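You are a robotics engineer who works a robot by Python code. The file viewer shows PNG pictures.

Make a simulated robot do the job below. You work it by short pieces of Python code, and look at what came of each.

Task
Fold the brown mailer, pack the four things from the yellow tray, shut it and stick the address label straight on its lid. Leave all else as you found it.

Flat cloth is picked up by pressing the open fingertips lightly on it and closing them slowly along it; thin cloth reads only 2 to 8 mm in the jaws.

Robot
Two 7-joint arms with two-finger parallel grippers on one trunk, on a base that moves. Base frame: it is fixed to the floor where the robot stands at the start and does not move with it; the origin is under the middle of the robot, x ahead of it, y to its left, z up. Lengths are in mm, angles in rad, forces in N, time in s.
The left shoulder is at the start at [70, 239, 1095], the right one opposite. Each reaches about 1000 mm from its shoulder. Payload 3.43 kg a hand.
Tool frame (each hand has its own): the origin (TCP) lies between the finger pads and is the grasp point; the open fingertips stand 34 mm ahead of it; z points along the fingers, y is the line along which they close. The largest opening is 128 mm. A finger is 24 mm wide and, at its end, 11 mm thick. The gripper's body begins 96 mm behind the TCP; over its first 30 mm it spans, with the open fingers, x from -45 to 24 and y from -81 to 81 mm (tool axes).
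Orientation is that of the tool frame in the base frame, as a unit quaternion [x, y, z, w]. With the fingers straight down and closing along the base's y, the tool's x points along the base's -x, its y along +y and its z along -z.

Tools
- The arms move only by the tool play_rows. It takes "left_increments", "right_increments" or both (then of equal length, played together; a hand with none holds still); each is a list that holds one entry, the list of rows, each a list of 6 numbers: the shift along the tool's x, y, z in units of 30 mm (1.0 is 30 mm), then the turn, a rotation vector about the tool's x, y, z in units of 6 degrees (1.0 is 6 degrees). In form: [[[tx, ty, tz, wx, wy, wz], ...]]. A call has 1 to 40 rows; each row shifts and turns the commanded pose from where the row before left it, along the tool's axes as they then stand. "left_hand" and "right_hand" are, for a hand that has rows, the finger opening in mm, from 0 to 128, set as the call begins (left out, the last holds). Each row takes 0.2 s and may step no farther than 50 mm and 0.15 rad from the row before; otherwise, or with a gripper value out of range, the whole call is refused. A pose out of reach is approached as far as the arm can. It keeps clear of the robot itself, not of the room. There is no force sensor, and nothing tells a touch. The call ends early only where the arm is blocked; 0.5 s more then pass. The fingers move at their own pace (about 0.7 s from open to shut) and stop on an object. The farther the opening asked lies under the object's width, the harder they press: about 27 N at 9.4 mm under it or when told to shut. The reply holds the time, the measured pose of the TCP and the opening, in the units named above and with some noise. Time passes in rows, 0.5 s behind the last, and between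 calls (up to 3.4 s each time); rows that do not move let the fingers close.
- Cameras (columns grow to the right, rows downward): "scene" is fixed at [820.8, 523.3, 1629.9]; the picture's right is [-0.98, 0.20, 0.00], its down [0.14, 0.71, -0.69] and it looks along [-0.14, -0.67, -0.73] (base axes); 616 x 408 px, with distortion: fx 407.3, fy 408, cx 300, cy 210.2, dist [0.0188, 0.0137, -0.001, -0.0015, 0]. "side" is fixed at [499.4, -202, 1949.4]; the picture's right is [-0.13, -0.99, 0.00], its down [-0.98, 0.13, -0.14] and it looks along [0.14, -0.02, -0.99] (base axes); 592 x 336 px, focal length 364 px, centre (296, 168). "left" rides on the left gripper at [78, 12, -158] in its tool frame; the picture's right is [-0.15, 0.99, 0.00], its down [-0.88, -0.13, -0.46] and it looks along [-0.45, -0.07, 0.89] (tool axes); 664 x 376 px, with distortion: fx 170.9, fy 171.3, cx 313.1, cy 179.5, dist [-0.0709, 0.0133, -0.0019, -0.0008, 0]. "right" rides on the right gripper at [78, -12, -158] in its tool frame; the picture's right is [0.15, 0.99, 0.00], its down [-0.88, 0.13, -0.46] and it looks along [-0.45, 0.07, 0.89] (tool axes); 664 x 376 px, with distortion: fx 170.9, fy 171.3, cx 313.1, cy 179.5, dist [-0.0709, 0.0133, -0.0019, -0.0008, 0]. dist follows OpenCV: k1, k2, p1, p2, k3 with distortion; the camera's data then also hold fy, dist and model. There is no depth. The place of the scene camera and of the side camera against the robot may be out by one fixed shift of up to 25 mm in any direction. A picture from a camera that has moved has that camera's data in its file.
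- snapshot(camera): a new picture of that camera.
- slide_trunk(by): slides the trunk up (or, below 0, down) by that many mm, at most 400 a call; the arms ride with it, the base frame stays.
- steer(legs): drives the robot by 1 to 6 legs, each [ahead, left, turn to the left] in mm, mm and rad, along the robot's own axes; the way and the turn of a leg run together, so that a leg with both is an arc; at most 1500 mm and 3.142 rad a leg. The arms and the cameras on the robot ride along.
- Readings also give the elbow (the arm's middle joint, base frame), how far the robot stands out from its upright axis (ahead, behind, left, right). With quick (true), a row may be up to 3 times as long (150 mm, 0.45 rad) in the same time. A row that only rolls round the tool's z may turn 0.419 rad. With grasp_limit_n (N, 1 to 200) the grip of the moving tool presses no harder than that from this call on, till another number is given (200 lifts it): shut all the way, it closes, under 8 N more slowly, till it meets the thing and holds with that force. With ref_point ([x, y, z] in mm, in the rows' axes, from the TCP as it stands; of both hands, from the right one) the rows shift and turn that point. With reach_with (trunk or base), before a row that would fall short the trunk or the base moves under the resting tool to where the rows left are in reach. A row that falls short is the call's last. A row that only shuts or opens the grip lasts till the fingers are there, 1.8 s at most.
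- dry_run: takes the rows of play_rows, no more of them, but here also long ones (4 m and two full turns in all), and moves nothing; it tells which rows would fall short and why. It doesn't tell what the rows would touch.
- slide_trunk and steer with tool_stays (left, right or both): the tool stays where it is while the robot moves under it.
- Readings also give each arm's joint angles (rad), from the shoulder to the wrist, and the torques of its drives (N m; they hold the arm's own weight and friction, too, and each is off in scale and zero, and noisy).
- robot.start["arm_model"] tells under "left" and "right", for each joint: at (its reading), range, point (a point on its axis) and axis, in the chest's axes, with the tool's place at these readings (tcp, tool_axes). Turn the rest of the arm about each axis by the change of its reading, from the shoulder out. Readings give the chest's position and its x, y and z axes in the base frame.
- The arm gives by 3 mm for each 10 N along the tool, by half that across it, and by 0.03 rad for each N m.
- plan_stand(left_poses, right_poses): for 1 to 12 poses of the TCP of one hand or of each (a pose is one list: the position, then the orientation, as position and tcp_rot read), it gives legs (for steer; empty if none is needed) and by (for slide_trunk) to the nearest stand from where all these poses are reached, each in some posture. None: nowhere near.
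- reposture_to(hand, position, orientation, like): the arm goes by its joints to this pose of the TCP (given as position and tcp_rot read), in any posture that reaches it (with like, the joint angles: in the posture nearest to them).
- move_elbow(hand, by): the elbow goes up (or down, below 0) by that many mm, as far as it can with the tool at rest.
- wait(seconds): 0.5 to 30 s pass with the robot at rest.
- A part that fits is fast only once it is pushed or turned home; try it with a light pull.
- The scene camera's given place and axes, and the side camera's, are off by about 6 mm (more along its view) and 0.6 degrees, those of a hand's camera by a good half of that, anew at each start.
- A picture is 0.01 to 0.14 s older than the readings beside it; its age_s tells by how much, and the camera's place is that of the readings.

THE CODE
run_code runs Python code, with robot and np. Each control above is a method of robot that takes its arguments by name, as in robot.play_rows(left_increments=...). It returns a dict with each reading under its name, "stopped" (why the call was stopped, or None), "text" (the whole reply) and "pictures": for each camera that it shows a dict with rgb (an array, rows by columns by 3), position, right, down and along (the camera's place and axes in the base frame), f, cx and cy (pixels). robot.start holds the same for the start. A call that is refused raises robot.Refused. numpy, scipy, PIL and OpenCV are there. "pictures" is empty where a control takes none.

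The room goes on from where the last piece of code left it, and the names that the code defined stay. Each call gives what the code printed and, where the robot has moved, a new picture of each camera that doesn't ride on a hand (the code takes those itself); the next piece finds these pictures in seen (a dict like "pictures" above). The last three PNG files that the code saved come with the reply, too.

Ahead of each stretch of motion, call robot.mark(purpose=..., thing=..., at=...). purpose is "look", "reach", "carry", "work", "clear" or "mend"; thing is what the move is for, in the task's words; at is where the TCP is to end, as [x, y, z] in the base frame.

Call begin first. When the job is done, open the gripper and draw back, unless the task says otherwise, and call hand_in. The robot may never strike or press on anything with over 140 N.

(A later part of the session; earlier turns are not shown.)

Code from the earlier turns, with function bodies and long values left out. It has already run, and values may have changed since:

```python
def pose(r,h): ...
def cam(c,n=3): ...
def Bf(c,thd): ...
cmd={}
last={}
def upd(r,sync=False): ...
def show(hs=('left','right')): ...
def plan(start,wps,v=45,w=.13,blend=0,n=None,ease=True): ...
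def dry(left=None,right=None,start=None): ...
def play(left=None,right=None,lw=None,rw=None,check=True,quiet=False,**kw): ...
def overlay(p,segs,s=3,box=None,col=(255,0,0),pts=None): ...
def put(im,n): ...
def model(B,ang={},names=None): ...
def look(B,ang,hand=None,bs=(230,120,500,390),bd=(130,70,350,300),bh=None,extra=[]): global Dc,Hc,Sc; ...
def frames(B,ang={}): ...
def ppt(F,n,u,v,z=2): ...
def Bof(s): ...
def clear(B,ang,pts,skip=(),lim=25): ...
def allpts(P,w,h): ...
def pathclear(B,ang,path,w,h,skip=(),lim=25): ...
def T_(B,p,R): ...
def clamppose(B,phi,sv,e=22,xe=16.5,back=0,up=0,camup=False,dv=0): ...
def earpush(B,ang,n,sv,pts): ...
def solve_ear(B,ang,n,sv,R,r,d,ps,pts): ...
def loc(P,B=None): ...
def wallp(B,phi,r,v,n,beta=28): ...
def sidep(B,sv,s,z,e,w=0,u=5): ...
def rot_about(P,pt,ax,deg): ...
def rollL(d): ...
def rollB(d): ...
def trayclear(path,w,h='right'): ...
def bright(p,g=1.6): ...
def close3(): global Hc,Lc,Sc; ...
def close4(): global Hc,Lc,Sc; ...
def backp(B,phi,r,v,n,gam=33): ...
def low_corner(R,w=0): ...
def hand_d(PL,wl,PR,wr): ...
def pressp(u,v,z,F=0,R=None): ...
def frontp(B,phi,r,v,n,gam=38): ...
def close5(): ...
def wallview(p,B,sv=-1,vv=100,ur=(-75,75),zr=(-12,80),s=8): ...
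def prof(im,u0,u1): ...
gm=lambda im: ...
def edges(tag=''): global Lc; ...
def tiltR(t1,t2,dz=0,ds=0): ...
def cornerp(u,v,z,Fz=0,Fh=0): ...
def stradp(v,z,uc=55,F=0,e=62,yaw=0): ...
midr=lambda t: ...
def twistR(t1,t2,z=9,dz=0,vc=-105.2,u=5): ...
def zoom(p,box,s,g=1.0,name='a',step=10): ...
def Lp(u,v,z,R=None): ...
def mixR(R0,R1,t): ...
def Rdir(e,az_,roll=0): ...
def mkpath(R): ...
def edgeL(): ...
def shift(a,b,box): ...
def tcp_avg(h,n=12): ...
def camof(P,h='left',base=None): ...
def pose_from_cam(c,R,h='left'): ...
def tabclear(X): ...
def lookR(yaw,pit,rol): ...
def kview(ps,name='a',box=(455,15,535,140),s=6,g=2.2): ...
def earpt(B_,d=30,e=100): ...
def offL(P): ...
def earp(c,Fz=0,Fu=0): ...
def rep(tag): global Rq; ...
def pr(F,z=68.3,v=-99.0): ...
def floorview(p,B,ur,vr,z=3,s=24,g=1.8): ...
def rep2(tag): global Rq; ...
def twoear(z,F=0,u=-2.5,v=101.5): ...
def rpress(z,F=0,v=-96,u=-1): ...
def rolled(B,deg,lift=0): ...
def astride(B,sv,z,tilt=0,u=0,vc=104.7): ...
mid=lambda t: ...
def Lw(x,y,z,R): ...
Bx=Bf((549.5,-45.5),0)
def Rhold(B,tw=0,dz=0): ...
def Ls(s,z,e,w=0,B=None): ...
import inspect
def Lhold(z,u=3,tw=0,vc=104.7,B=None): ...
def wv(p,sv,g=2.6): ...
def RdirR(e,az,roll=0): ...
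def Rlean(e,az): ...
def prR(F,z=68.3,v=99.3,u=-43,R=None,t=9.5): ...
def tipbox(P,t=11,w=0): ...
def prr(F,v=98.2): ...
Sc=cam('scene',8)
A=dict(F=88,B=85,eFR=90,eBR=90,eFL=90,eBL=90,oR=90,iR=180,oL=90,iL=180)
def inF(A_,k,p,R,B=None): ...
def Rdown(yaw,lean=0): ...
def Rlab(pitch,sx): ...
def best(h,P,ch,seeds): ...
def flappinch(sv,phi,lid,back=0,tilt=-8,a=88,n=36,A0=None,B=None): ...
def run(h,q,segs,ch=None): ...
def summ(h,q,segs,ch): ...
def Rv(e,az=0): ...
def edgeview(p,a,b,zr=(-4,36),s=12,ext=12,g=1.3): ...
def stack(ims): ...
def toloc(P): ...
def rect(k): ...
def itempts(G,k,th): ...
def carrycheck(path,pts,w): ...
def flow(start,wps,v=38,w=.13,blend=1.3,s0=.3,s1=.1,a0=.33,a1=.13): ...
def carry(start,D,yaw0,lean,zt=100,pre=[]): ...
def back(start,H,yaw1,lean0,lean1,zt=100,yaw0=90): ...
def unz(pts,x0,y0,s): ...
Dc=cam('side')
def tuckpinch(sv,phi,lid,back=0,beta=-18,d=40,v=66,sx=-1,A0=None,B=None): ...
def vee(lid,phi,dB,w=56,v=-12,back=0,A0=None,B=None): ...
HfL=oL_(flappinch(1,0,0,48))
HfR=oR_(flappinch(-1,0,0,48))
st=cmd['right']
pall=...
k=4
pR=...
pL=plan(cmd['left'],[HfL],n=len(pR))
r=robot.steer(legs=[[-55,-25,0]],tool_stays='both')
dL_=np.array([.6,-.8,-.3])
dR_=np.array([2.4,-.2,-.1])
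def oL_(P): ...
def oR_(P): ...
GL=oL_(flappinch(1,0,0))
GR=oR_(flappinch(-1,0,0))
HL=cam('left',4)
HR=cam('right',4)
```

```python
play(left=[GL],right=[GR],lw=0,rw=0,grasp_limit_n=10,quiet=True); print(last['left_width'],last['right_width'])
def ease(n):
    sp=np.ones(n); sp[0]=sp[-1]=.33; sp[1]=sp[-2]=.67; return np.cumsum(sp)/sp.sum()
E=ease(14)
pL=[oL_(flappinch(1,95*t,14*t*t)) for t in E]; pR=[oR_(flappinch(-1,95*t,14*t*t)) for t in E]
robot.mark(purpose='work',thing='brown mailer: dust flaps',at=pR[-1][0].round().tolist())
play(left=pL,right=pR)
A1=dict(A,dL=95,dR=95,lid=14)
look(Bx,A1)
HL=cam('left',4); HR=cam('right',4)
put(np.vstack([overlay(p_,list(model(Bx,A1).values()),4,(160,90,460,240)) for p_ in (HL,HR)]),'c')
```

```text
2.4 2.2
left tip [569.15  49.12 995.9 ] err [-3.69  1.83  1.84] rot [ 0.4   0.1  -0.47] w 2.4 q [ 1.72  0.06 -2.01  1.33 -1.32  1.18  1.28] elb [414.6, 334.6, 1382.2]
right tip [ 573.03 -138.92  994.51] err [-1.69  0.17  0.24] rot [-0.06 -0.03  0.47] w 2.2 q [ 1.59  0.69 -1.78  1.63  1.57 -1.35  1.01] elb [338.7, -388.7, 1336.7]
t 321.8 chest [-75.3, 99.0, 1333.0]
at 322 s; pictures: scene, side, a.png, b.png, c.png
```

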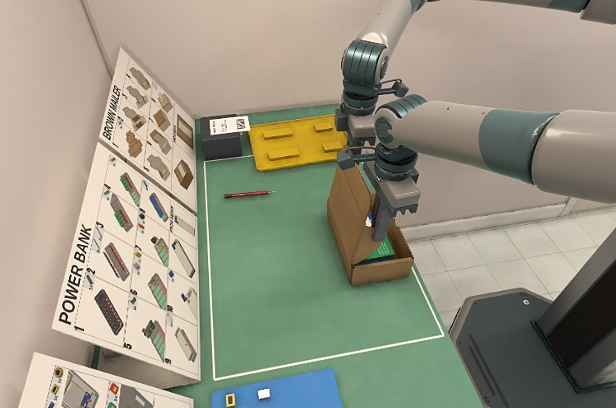

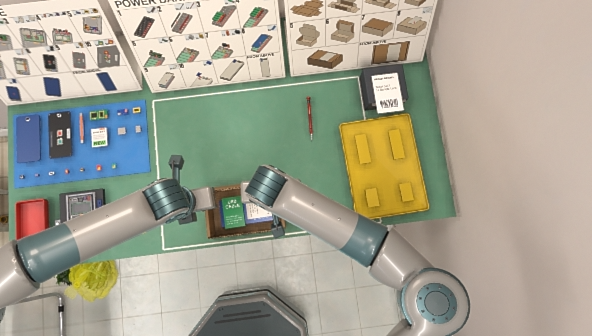

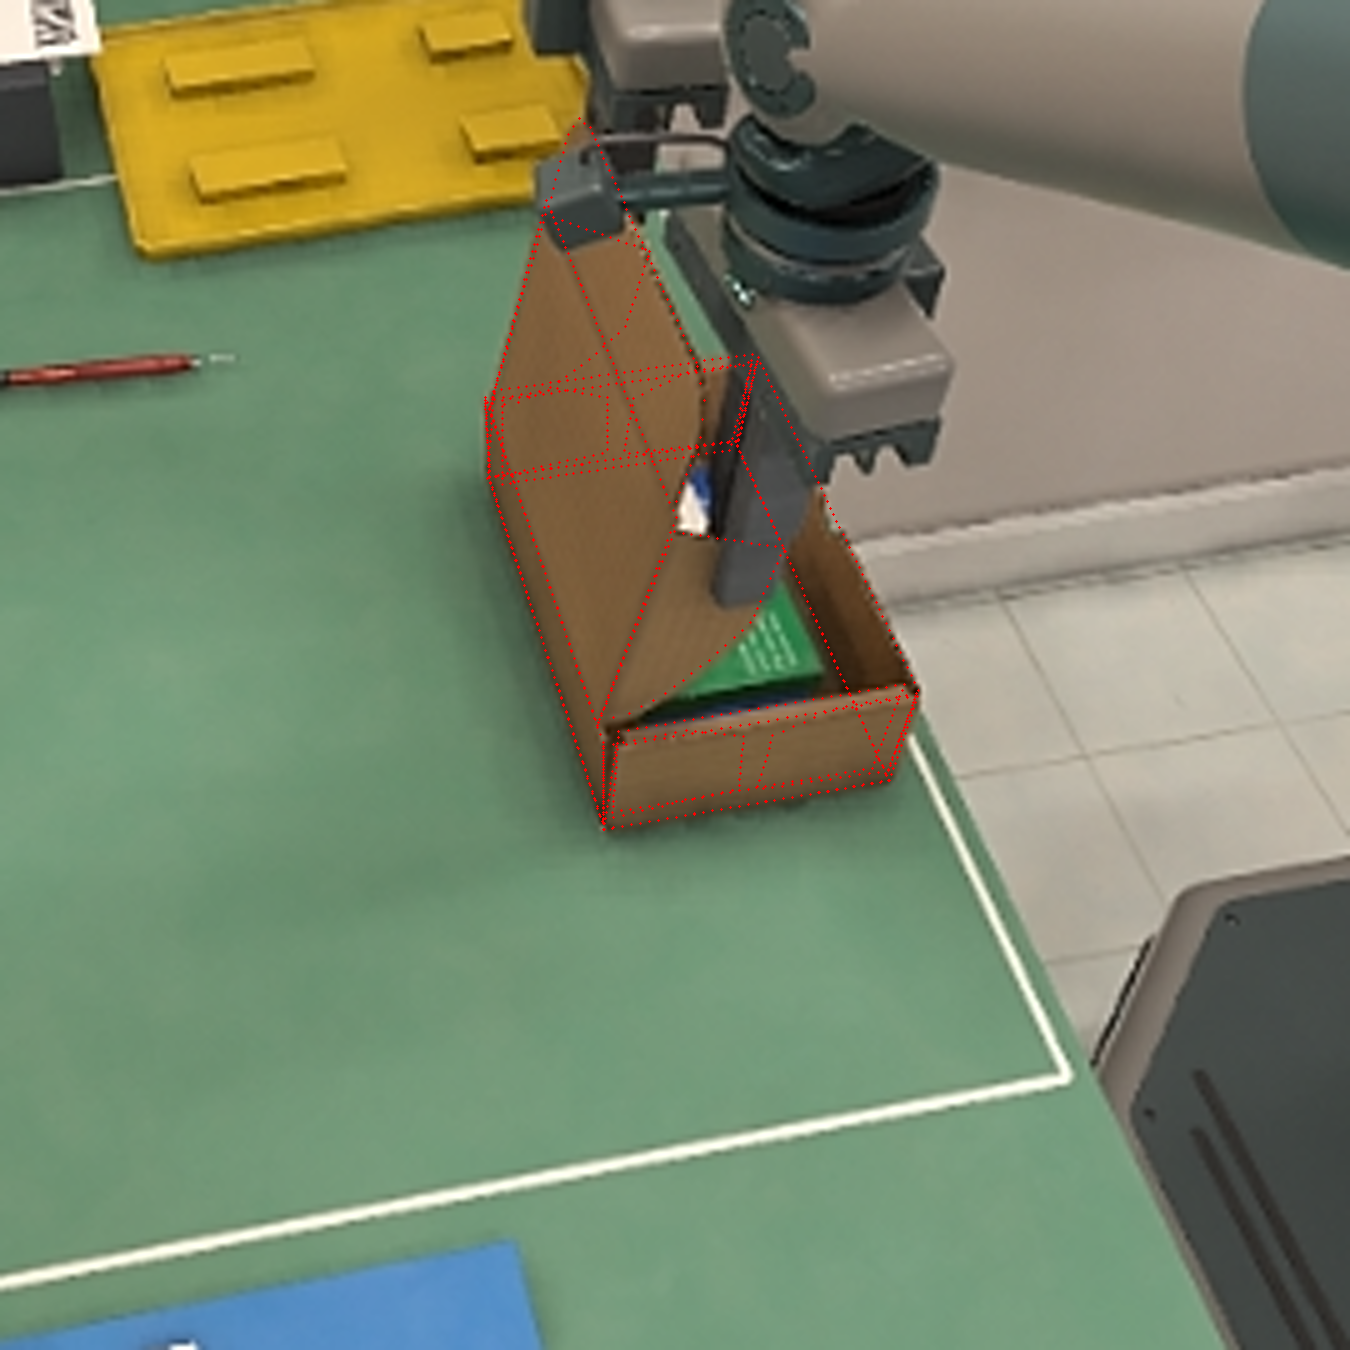

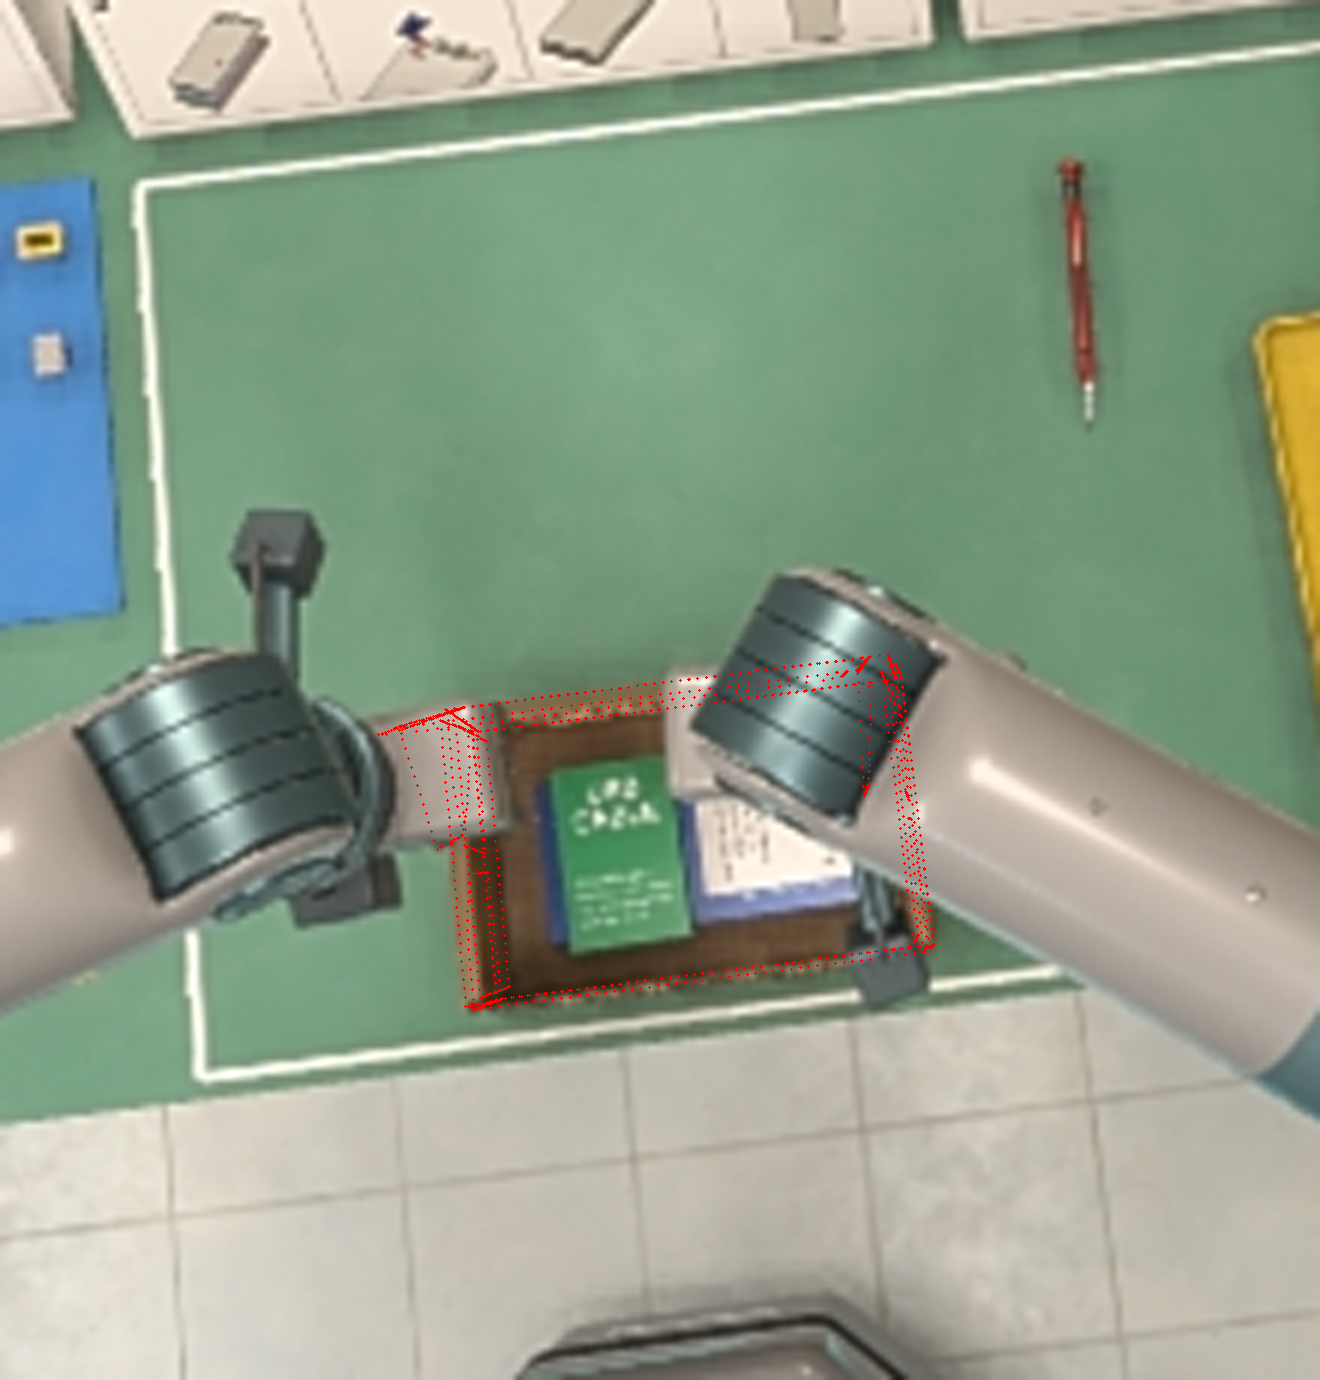

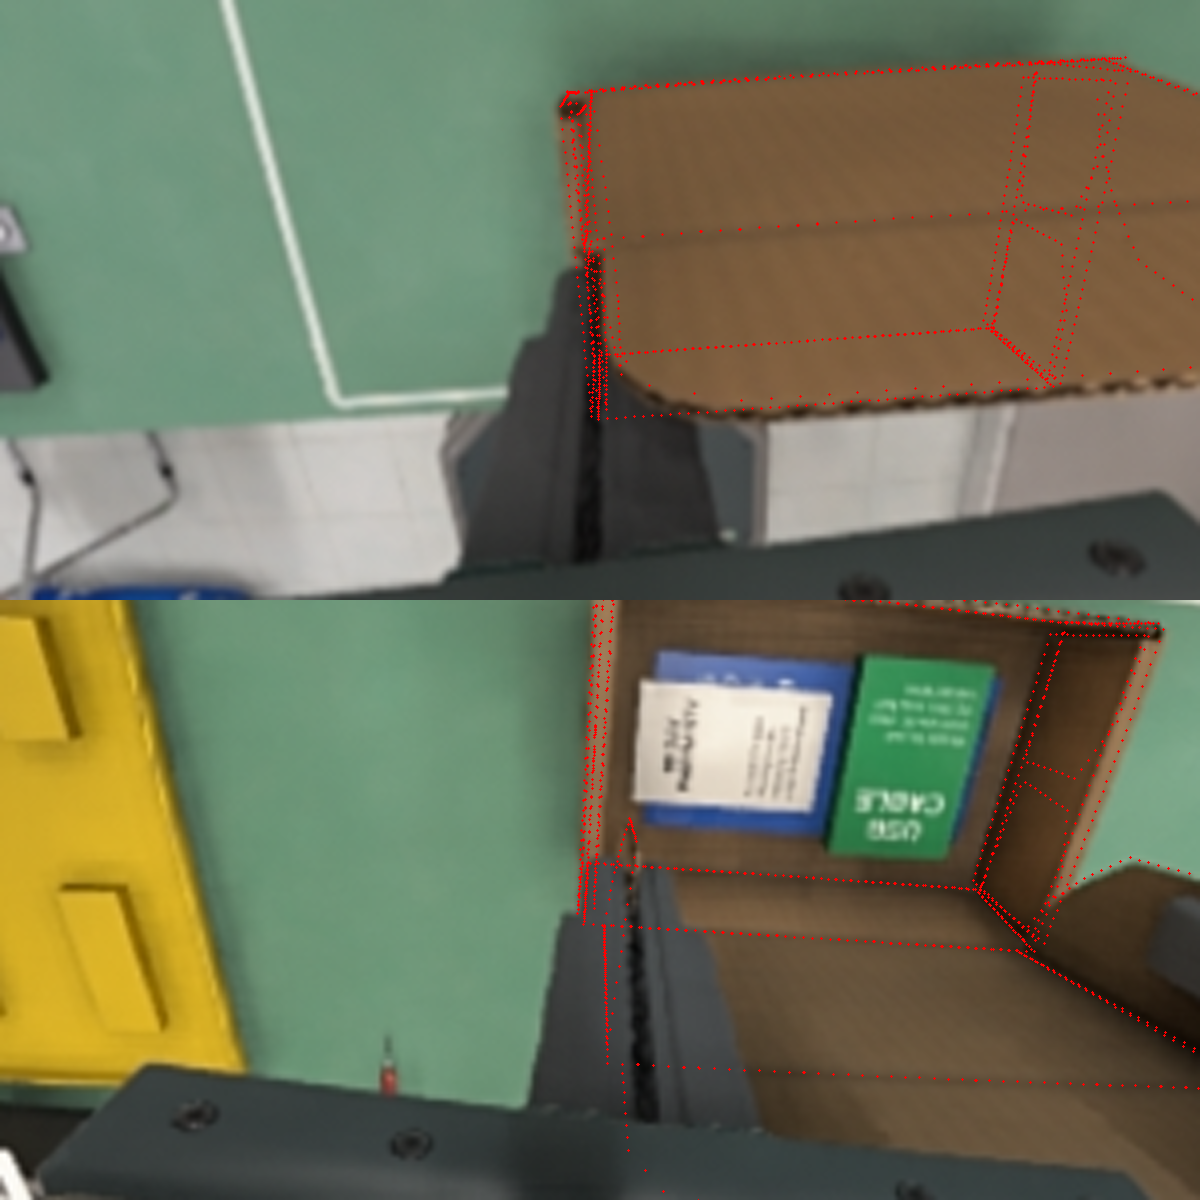

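```python
dL0,dR0=dL_.copy(),dR_.copy(); dL_=dL0+[1.4,-.6,-2.0]; dR_=dR0+[-1.0,.2,-2.2]
E=ease(10)
pL=[(flappinch(1,95,14+46*t)[0]+dL0+(dL_-dL0)*min(1,3*t),flappinch(1,95,14+46*t)[1]) for t in E]
pR=[(flappinch(-1,95,14+46*t)[0]+dR0+(dR_-dR0)*min(1,3*t),flappinch(-1,95,14+46*t)[1]) for t in E]
robot.mark(purpose='work',thing='brown mailer: lid',at=pR[-1][0].round().tolist())
play(left=pL,right=pR)
A1=dict(A,dL=95,dR=95,lid=60)
look(Bx,A1,bs=(290,160,440,310),bd=(170,140,310,260))
HL=cam('left',4); HR=cam('right',4)
put(np.vstack([overlay(p_,list(model(Bx,A1).values()),4,(200,70,500,230)) for p_ in (HL,HR)]),'c')
```

```text
left tip [528.47  49.68 933.72] err [-2.46  3.23  1.77] rot [ 0.19 -0.23 -0.18] w 2.4 q [ 1.61 -0.03 -2.27  1.94 -2.55  1.41  2.43] elb [415.8, 303.4, 1333.8]
right tip [ 528.52 -137.83  934.79] err [-1.96  0.87  2.67] rot [ 0.16 -0.6   0.2 ] w 2.2 q [ 1.26  0.89 -1.9   2.24  0.16 -1.28  1.82] elb [264.3, -448.7, 1234.6]
t 324.3 chest [-76.9, 98.3, 1336.2]
at 324 s; pictures: scene, side, a.png, b.png, c.png
```

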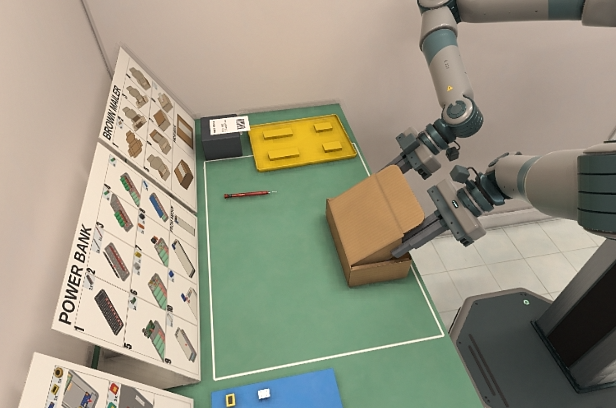

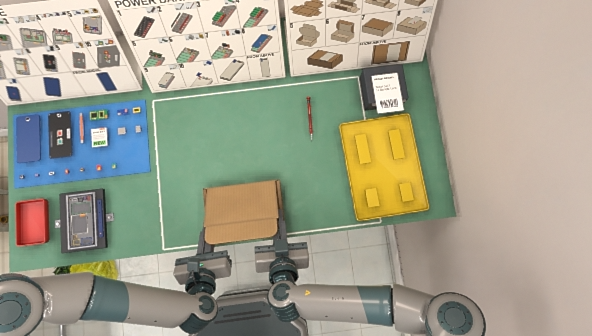

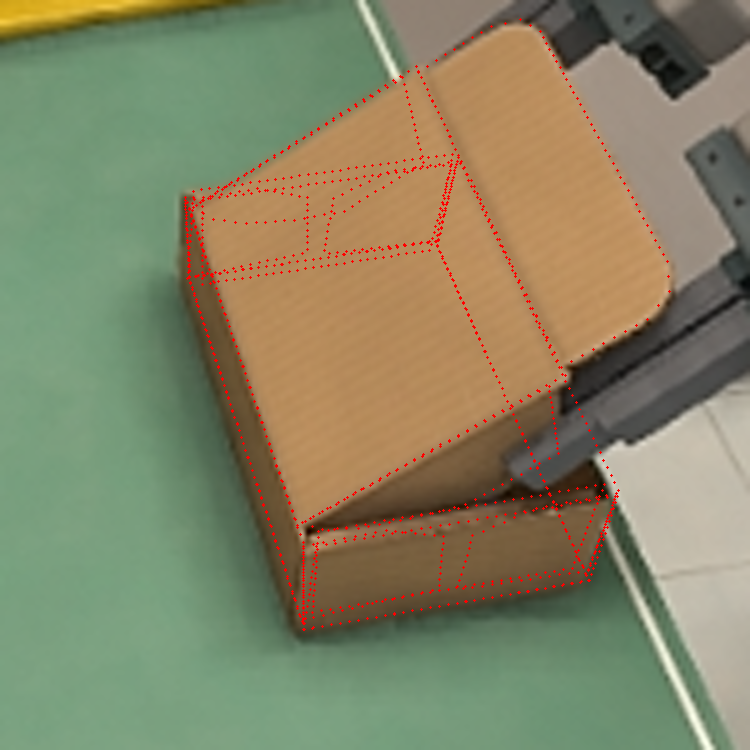

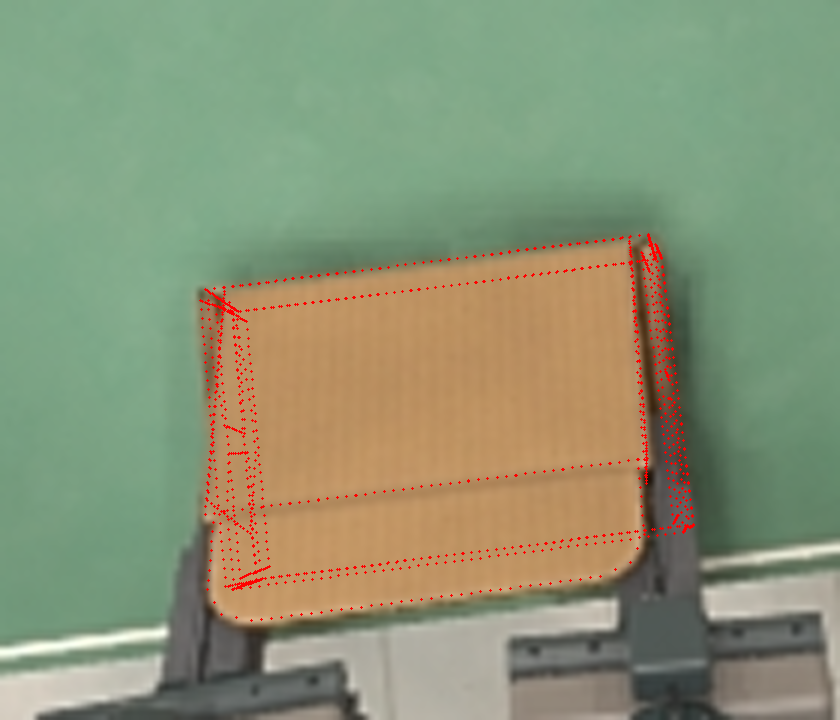

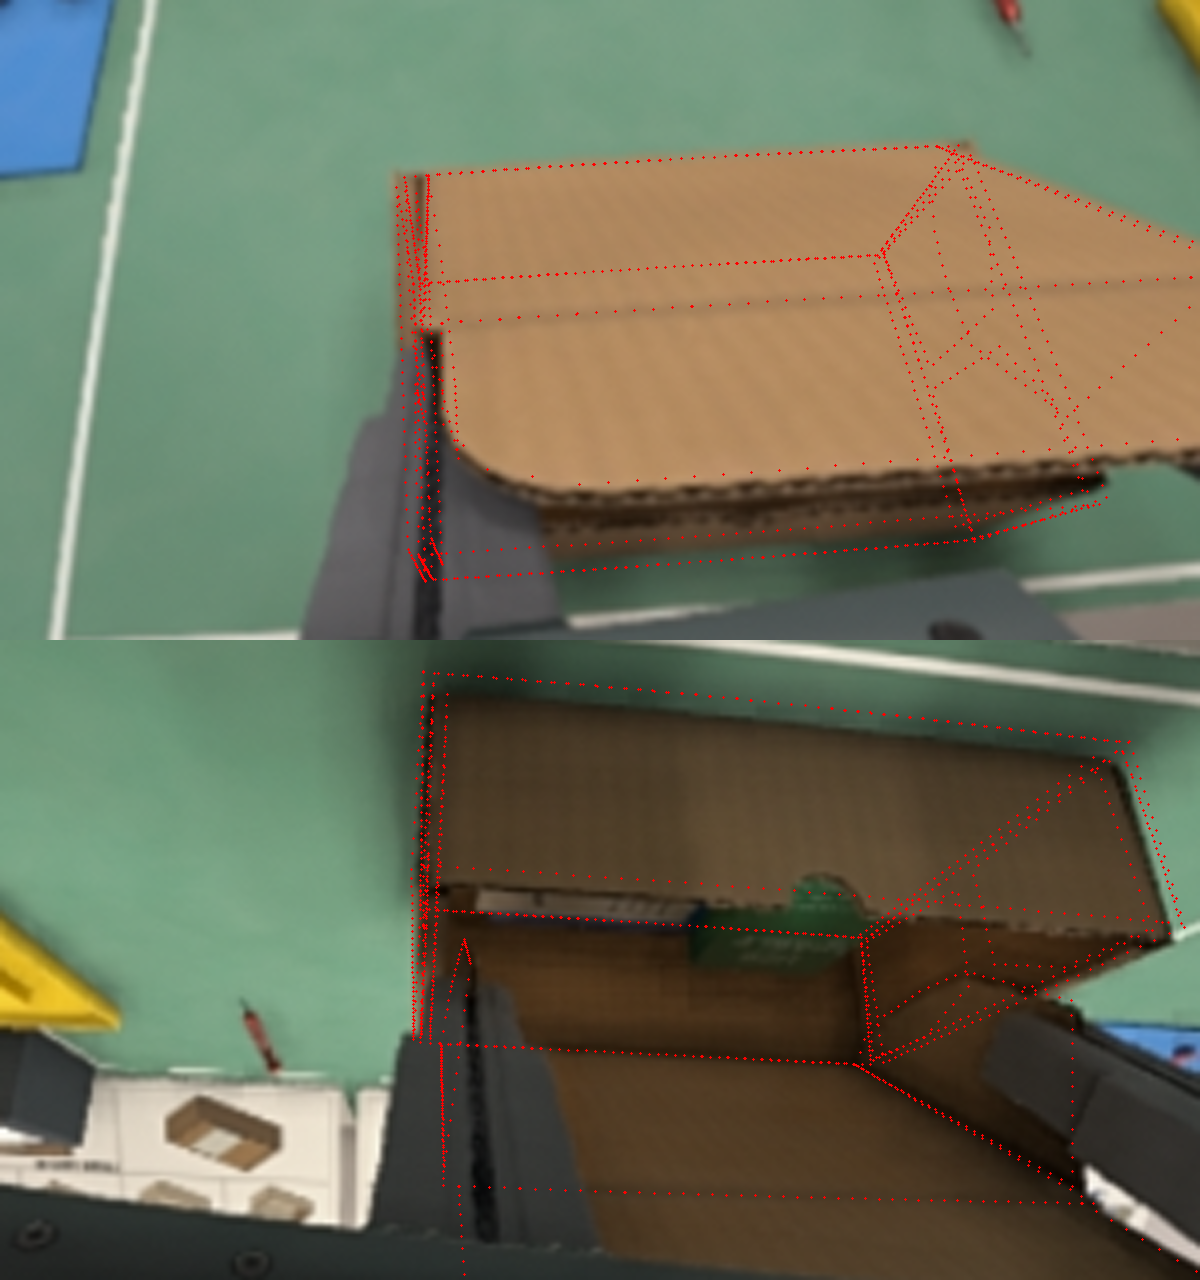

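```python
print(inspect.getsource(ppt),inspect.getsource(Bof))
Bx=Bf((554,-44.3),0)
A=dict(A,B=89.3); A1=dict(A,dL=95,dR=95,lid=56.5)
segs=list(model(Bx,A1).values())
put(overlay(Sc,segs,8,(310,160,440,300)),'a'); put(overlay(Dc,segs,10,(190,170,300,255)),'b')
put(np.vstack([overlay(p_,segs,4,(200,70,500,230)) for p_ in (HL,HR)]),'c')
```

```text
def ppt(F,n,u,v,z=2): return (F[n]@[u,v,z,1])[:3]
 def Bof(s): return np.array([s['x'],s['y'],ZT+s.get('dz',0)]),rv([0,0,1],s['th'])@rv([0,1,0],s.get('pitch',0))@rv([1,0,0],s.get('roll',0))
at 324 s; pictures: a.png, b.png, c.png
```

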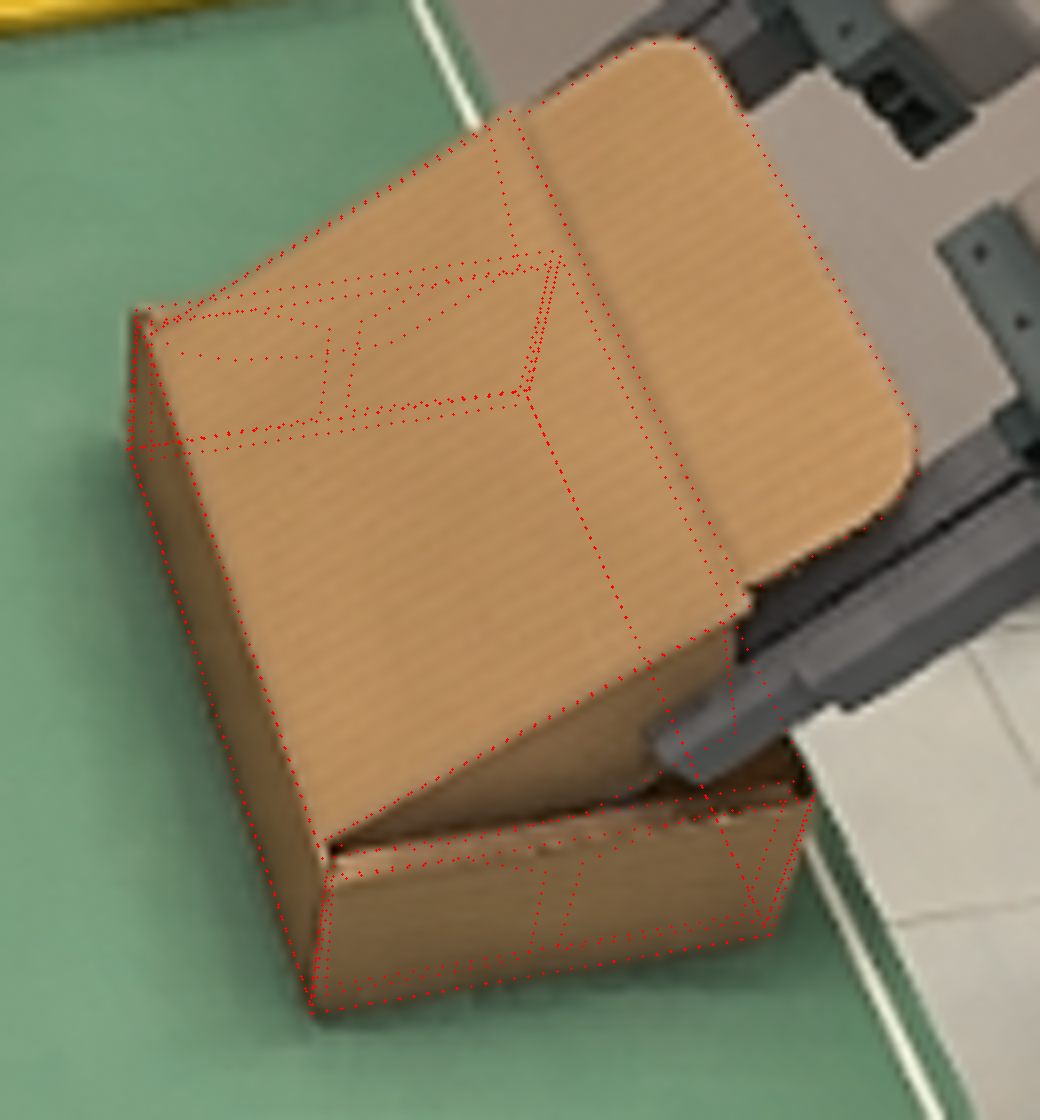

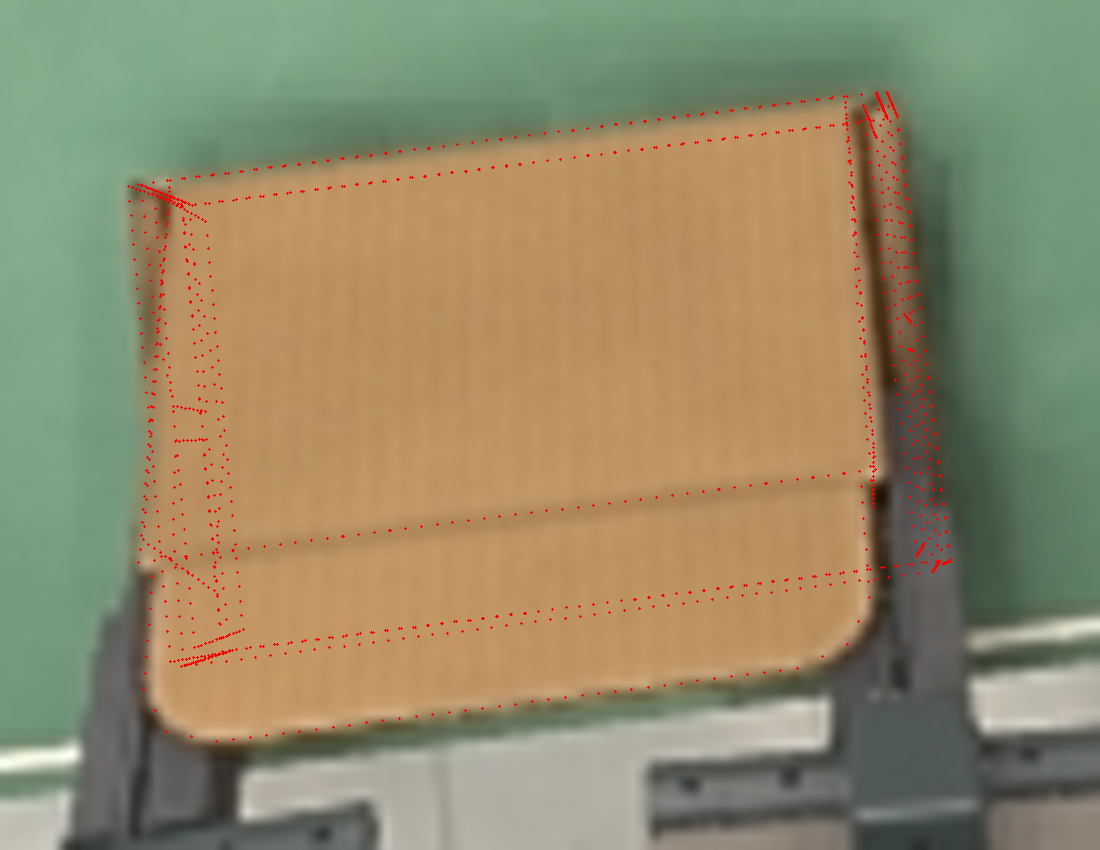

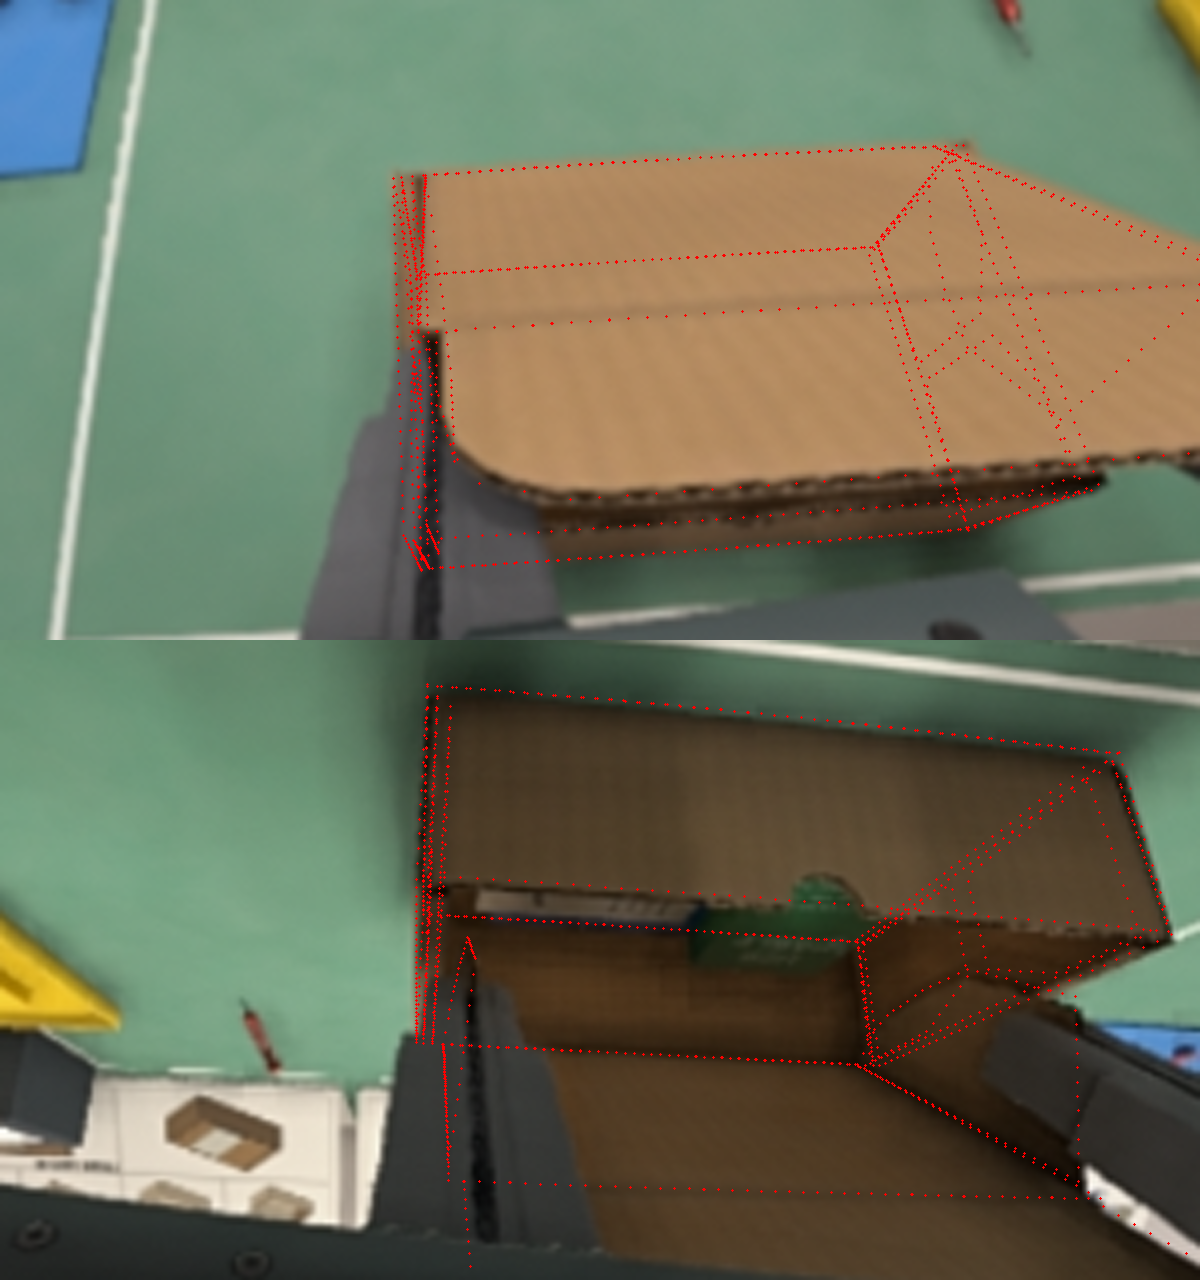

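```python
LID=56.5; A1=dict(A,dL=90,dR=95,lid=LID)
def backz(P,d): return (P[0]-d*P[1][:,2],P[1])
dL_=np.array([2,-2.6,-1.6])
def tp(phi,back=0): return oL_(tuckpinch(1,phi,LID,back,d=41,v=65))
S0=cmd['left']; T0=tp(0,55)
w1=backz(S0,40); w2=(backz(S0,52)[0]+[0,45,0],mixR(S0[1],T0[1],.2))
pL=[S0]+flow(S0,[w1,w2,tp(0,75),T0],v=26,w=.145,s0=.2,s1=.25,a1=.3,blend=1.2)
print(len(pL),dry(left=pL+[tp(0)]+[tp(f) for f in range(8,81,8)]))
for P in pL: print(toloc(P).tolist(),clear(Bx,A1,allpts(P,20,'left'),lim=22))
print(summ('left',np.array(last['left_joint angles']),[pL,[tp(0)]+[tp(f) for f in range(8,81,8)]],last['chest position']))
for f in (0,40,70,80): print(f,clear(Bx,dict(A1,tuck=f),allpts(tp(f),3,'left'),('tuck',),lim=40))
```

```text
20 every row is in reach
[-23.2, 90.8, 83.2] {'eFL': 12.0, 'lid': 14.1, 'tuck': 5.3, 'dL': 3.2, 'oL': 8.6, 'iL': 9.3}
[-29.8, 90.9, 89.4] {'eFL': 18.0, 'lid': 14.6, 'tuck': 5.3, 'dL': 3.3, 'oL': 14.7, 'iL': 15.4}
[-42.4, 91.1, 101.1] {'lid': 14.6, 'tuck': 5.4, 'dL': 4.6}
[-55.8, 99.0, 111.0] {'lid': 15.3, 'tuck': 3.3, 'dL': 11.0}
[-60.9, 110.3, 112.3] {'lid': 16.8, 'tuck': 5.6, 'dL': 14.4}
[-66.0, 121.2, 114.2] {'lid': 20.2, 'tuck': 19.8, 'dL': 21.3}
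[-67.7, 125.0, 114.9] {}
[-66.9, 124.0, 115.2] {'lid': 21.3}
[-66.2, 123.1, 116.0] {'lid': 20.1, 'tuck': 21.2}
[-65.6, 122.5, 117.4] {'lid': 19.1, 'tuck': 20.5}
[-64.8, 122.2, 119.4] {'lid': 18.5, 'tuck': 20.2}
[-64.0, 122.3, 121.8] {'lid': 18.5, 'tuck': 20.6}
[-63.0, 122.7, 124.7] {'lid': 19.4, 'tuck': 21.4}
[-61.8, 123.6, 128.0] {'lid': 21.3}
[-60.3, 124.9, 131.6] {}
[-58.6, 126.8, 135.4] {}
[-56.5, 129.1, 139.4] {}
[-54.2, 131.8, 143.3] {}
[-55.1, 124.2, 147.5] {}
[-57.7, 114.7, 149.3] {'lid': 20.2, 'tuck': 20.9}
(array([ 0.8 ,  0.42, -1.11,  1.32, -0.89,  1.02, -0.74]), '0.24/310 0.77/467')
0 {'lid': 14.1, 'dL': 21.7}
40 {'lid': 14.7, 'dL': 13.5}
70 {'F': 30.7, 'eFL': 36.5, 'lid': 15.8, 'dL': 5.0, 'oL': 33.7, 'iL': 34.5}
80 {'F': 25.1, 'eFL': 33.7, 'lid': 16.3, 'dL': 2.3, 'oL': 30.7, 'iL': 31.6}
at 324 s; pictures: scene, side
```

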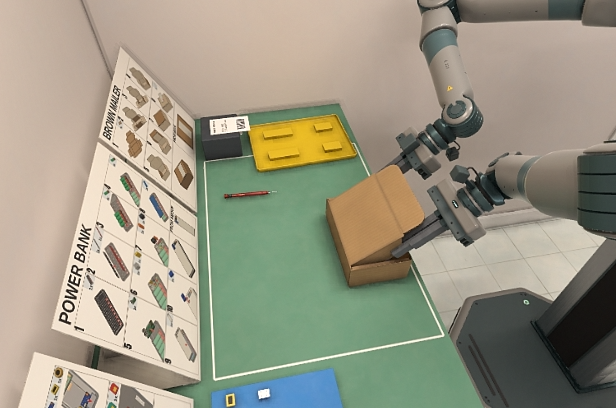

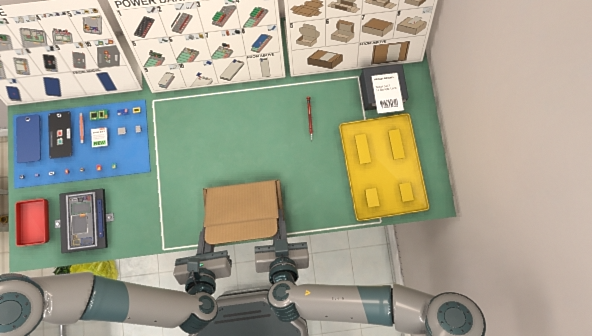

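```python
nn=frames(Bx,A1)['lid'][:3,2]
w1=(backz(S0,42)[0]+4*nn,S0[1]); w2=(backz(S0,50)[0]+[0,52,0]+5*nn,mixR(S0[1],T0[1],.12))
T0=tp(0,45)
pL=[S0]+flow(S0,[w1,w2,tp(0,72),T0],v=26,w=.145,s0=.2,s1=.25,a1=.3,blend=1.2)
print(len(pL),pathclear(Bx,A1,pL[2:],20,'left'))
robot.mark(purpose='reach',thing='brown mailer: tuck flap',at=tp(0)[0].round().tolist())
play(left=pL,lw=20); show(['right'])
look(Bx,A1,bs=(290,160,460,330),bd=(150,140,310,260))
HL=cam('left',4); HR=cam('right',4)
put(np.vstack([overlay(p_,list(model(Bx,A1).values()),4,(200,70,500,230)) for p_ in (HL,HR)]),'c')
```

```text
21 {'lid': 17.0, 'tuck': 7.8, 'dL': 4.6, 'oL': 24.0, 'iL': 24.6}
left tip [ 490.46   64.26 1002.65] err [-3.14  3.37  3.19] rot [ 0.43 -0.06 -0.26] w 20.2 q [ 1.36  0.31 -2.43  1.14 -2.37 -1.4   2.71] elb [387.4, 454.4, 1220.8]
t 329.3 chest [-77.1, 100.6, 1331.5]
right tip [ 527.85 -137.66  933.83] err [-2.66  1.17  1.67] rot [-0.05 -0.69  0.11] w 2.2 q [ 1.26  0.89 -1.89  2.25  0.17 -1.28  1.81] elb [264.3, -452.1, 1228.8]
t 329.3 chest [-77.1, 100.6, 1331.5]
at 329 s; pictures: scene, side, a.png, b.png, c.png
```

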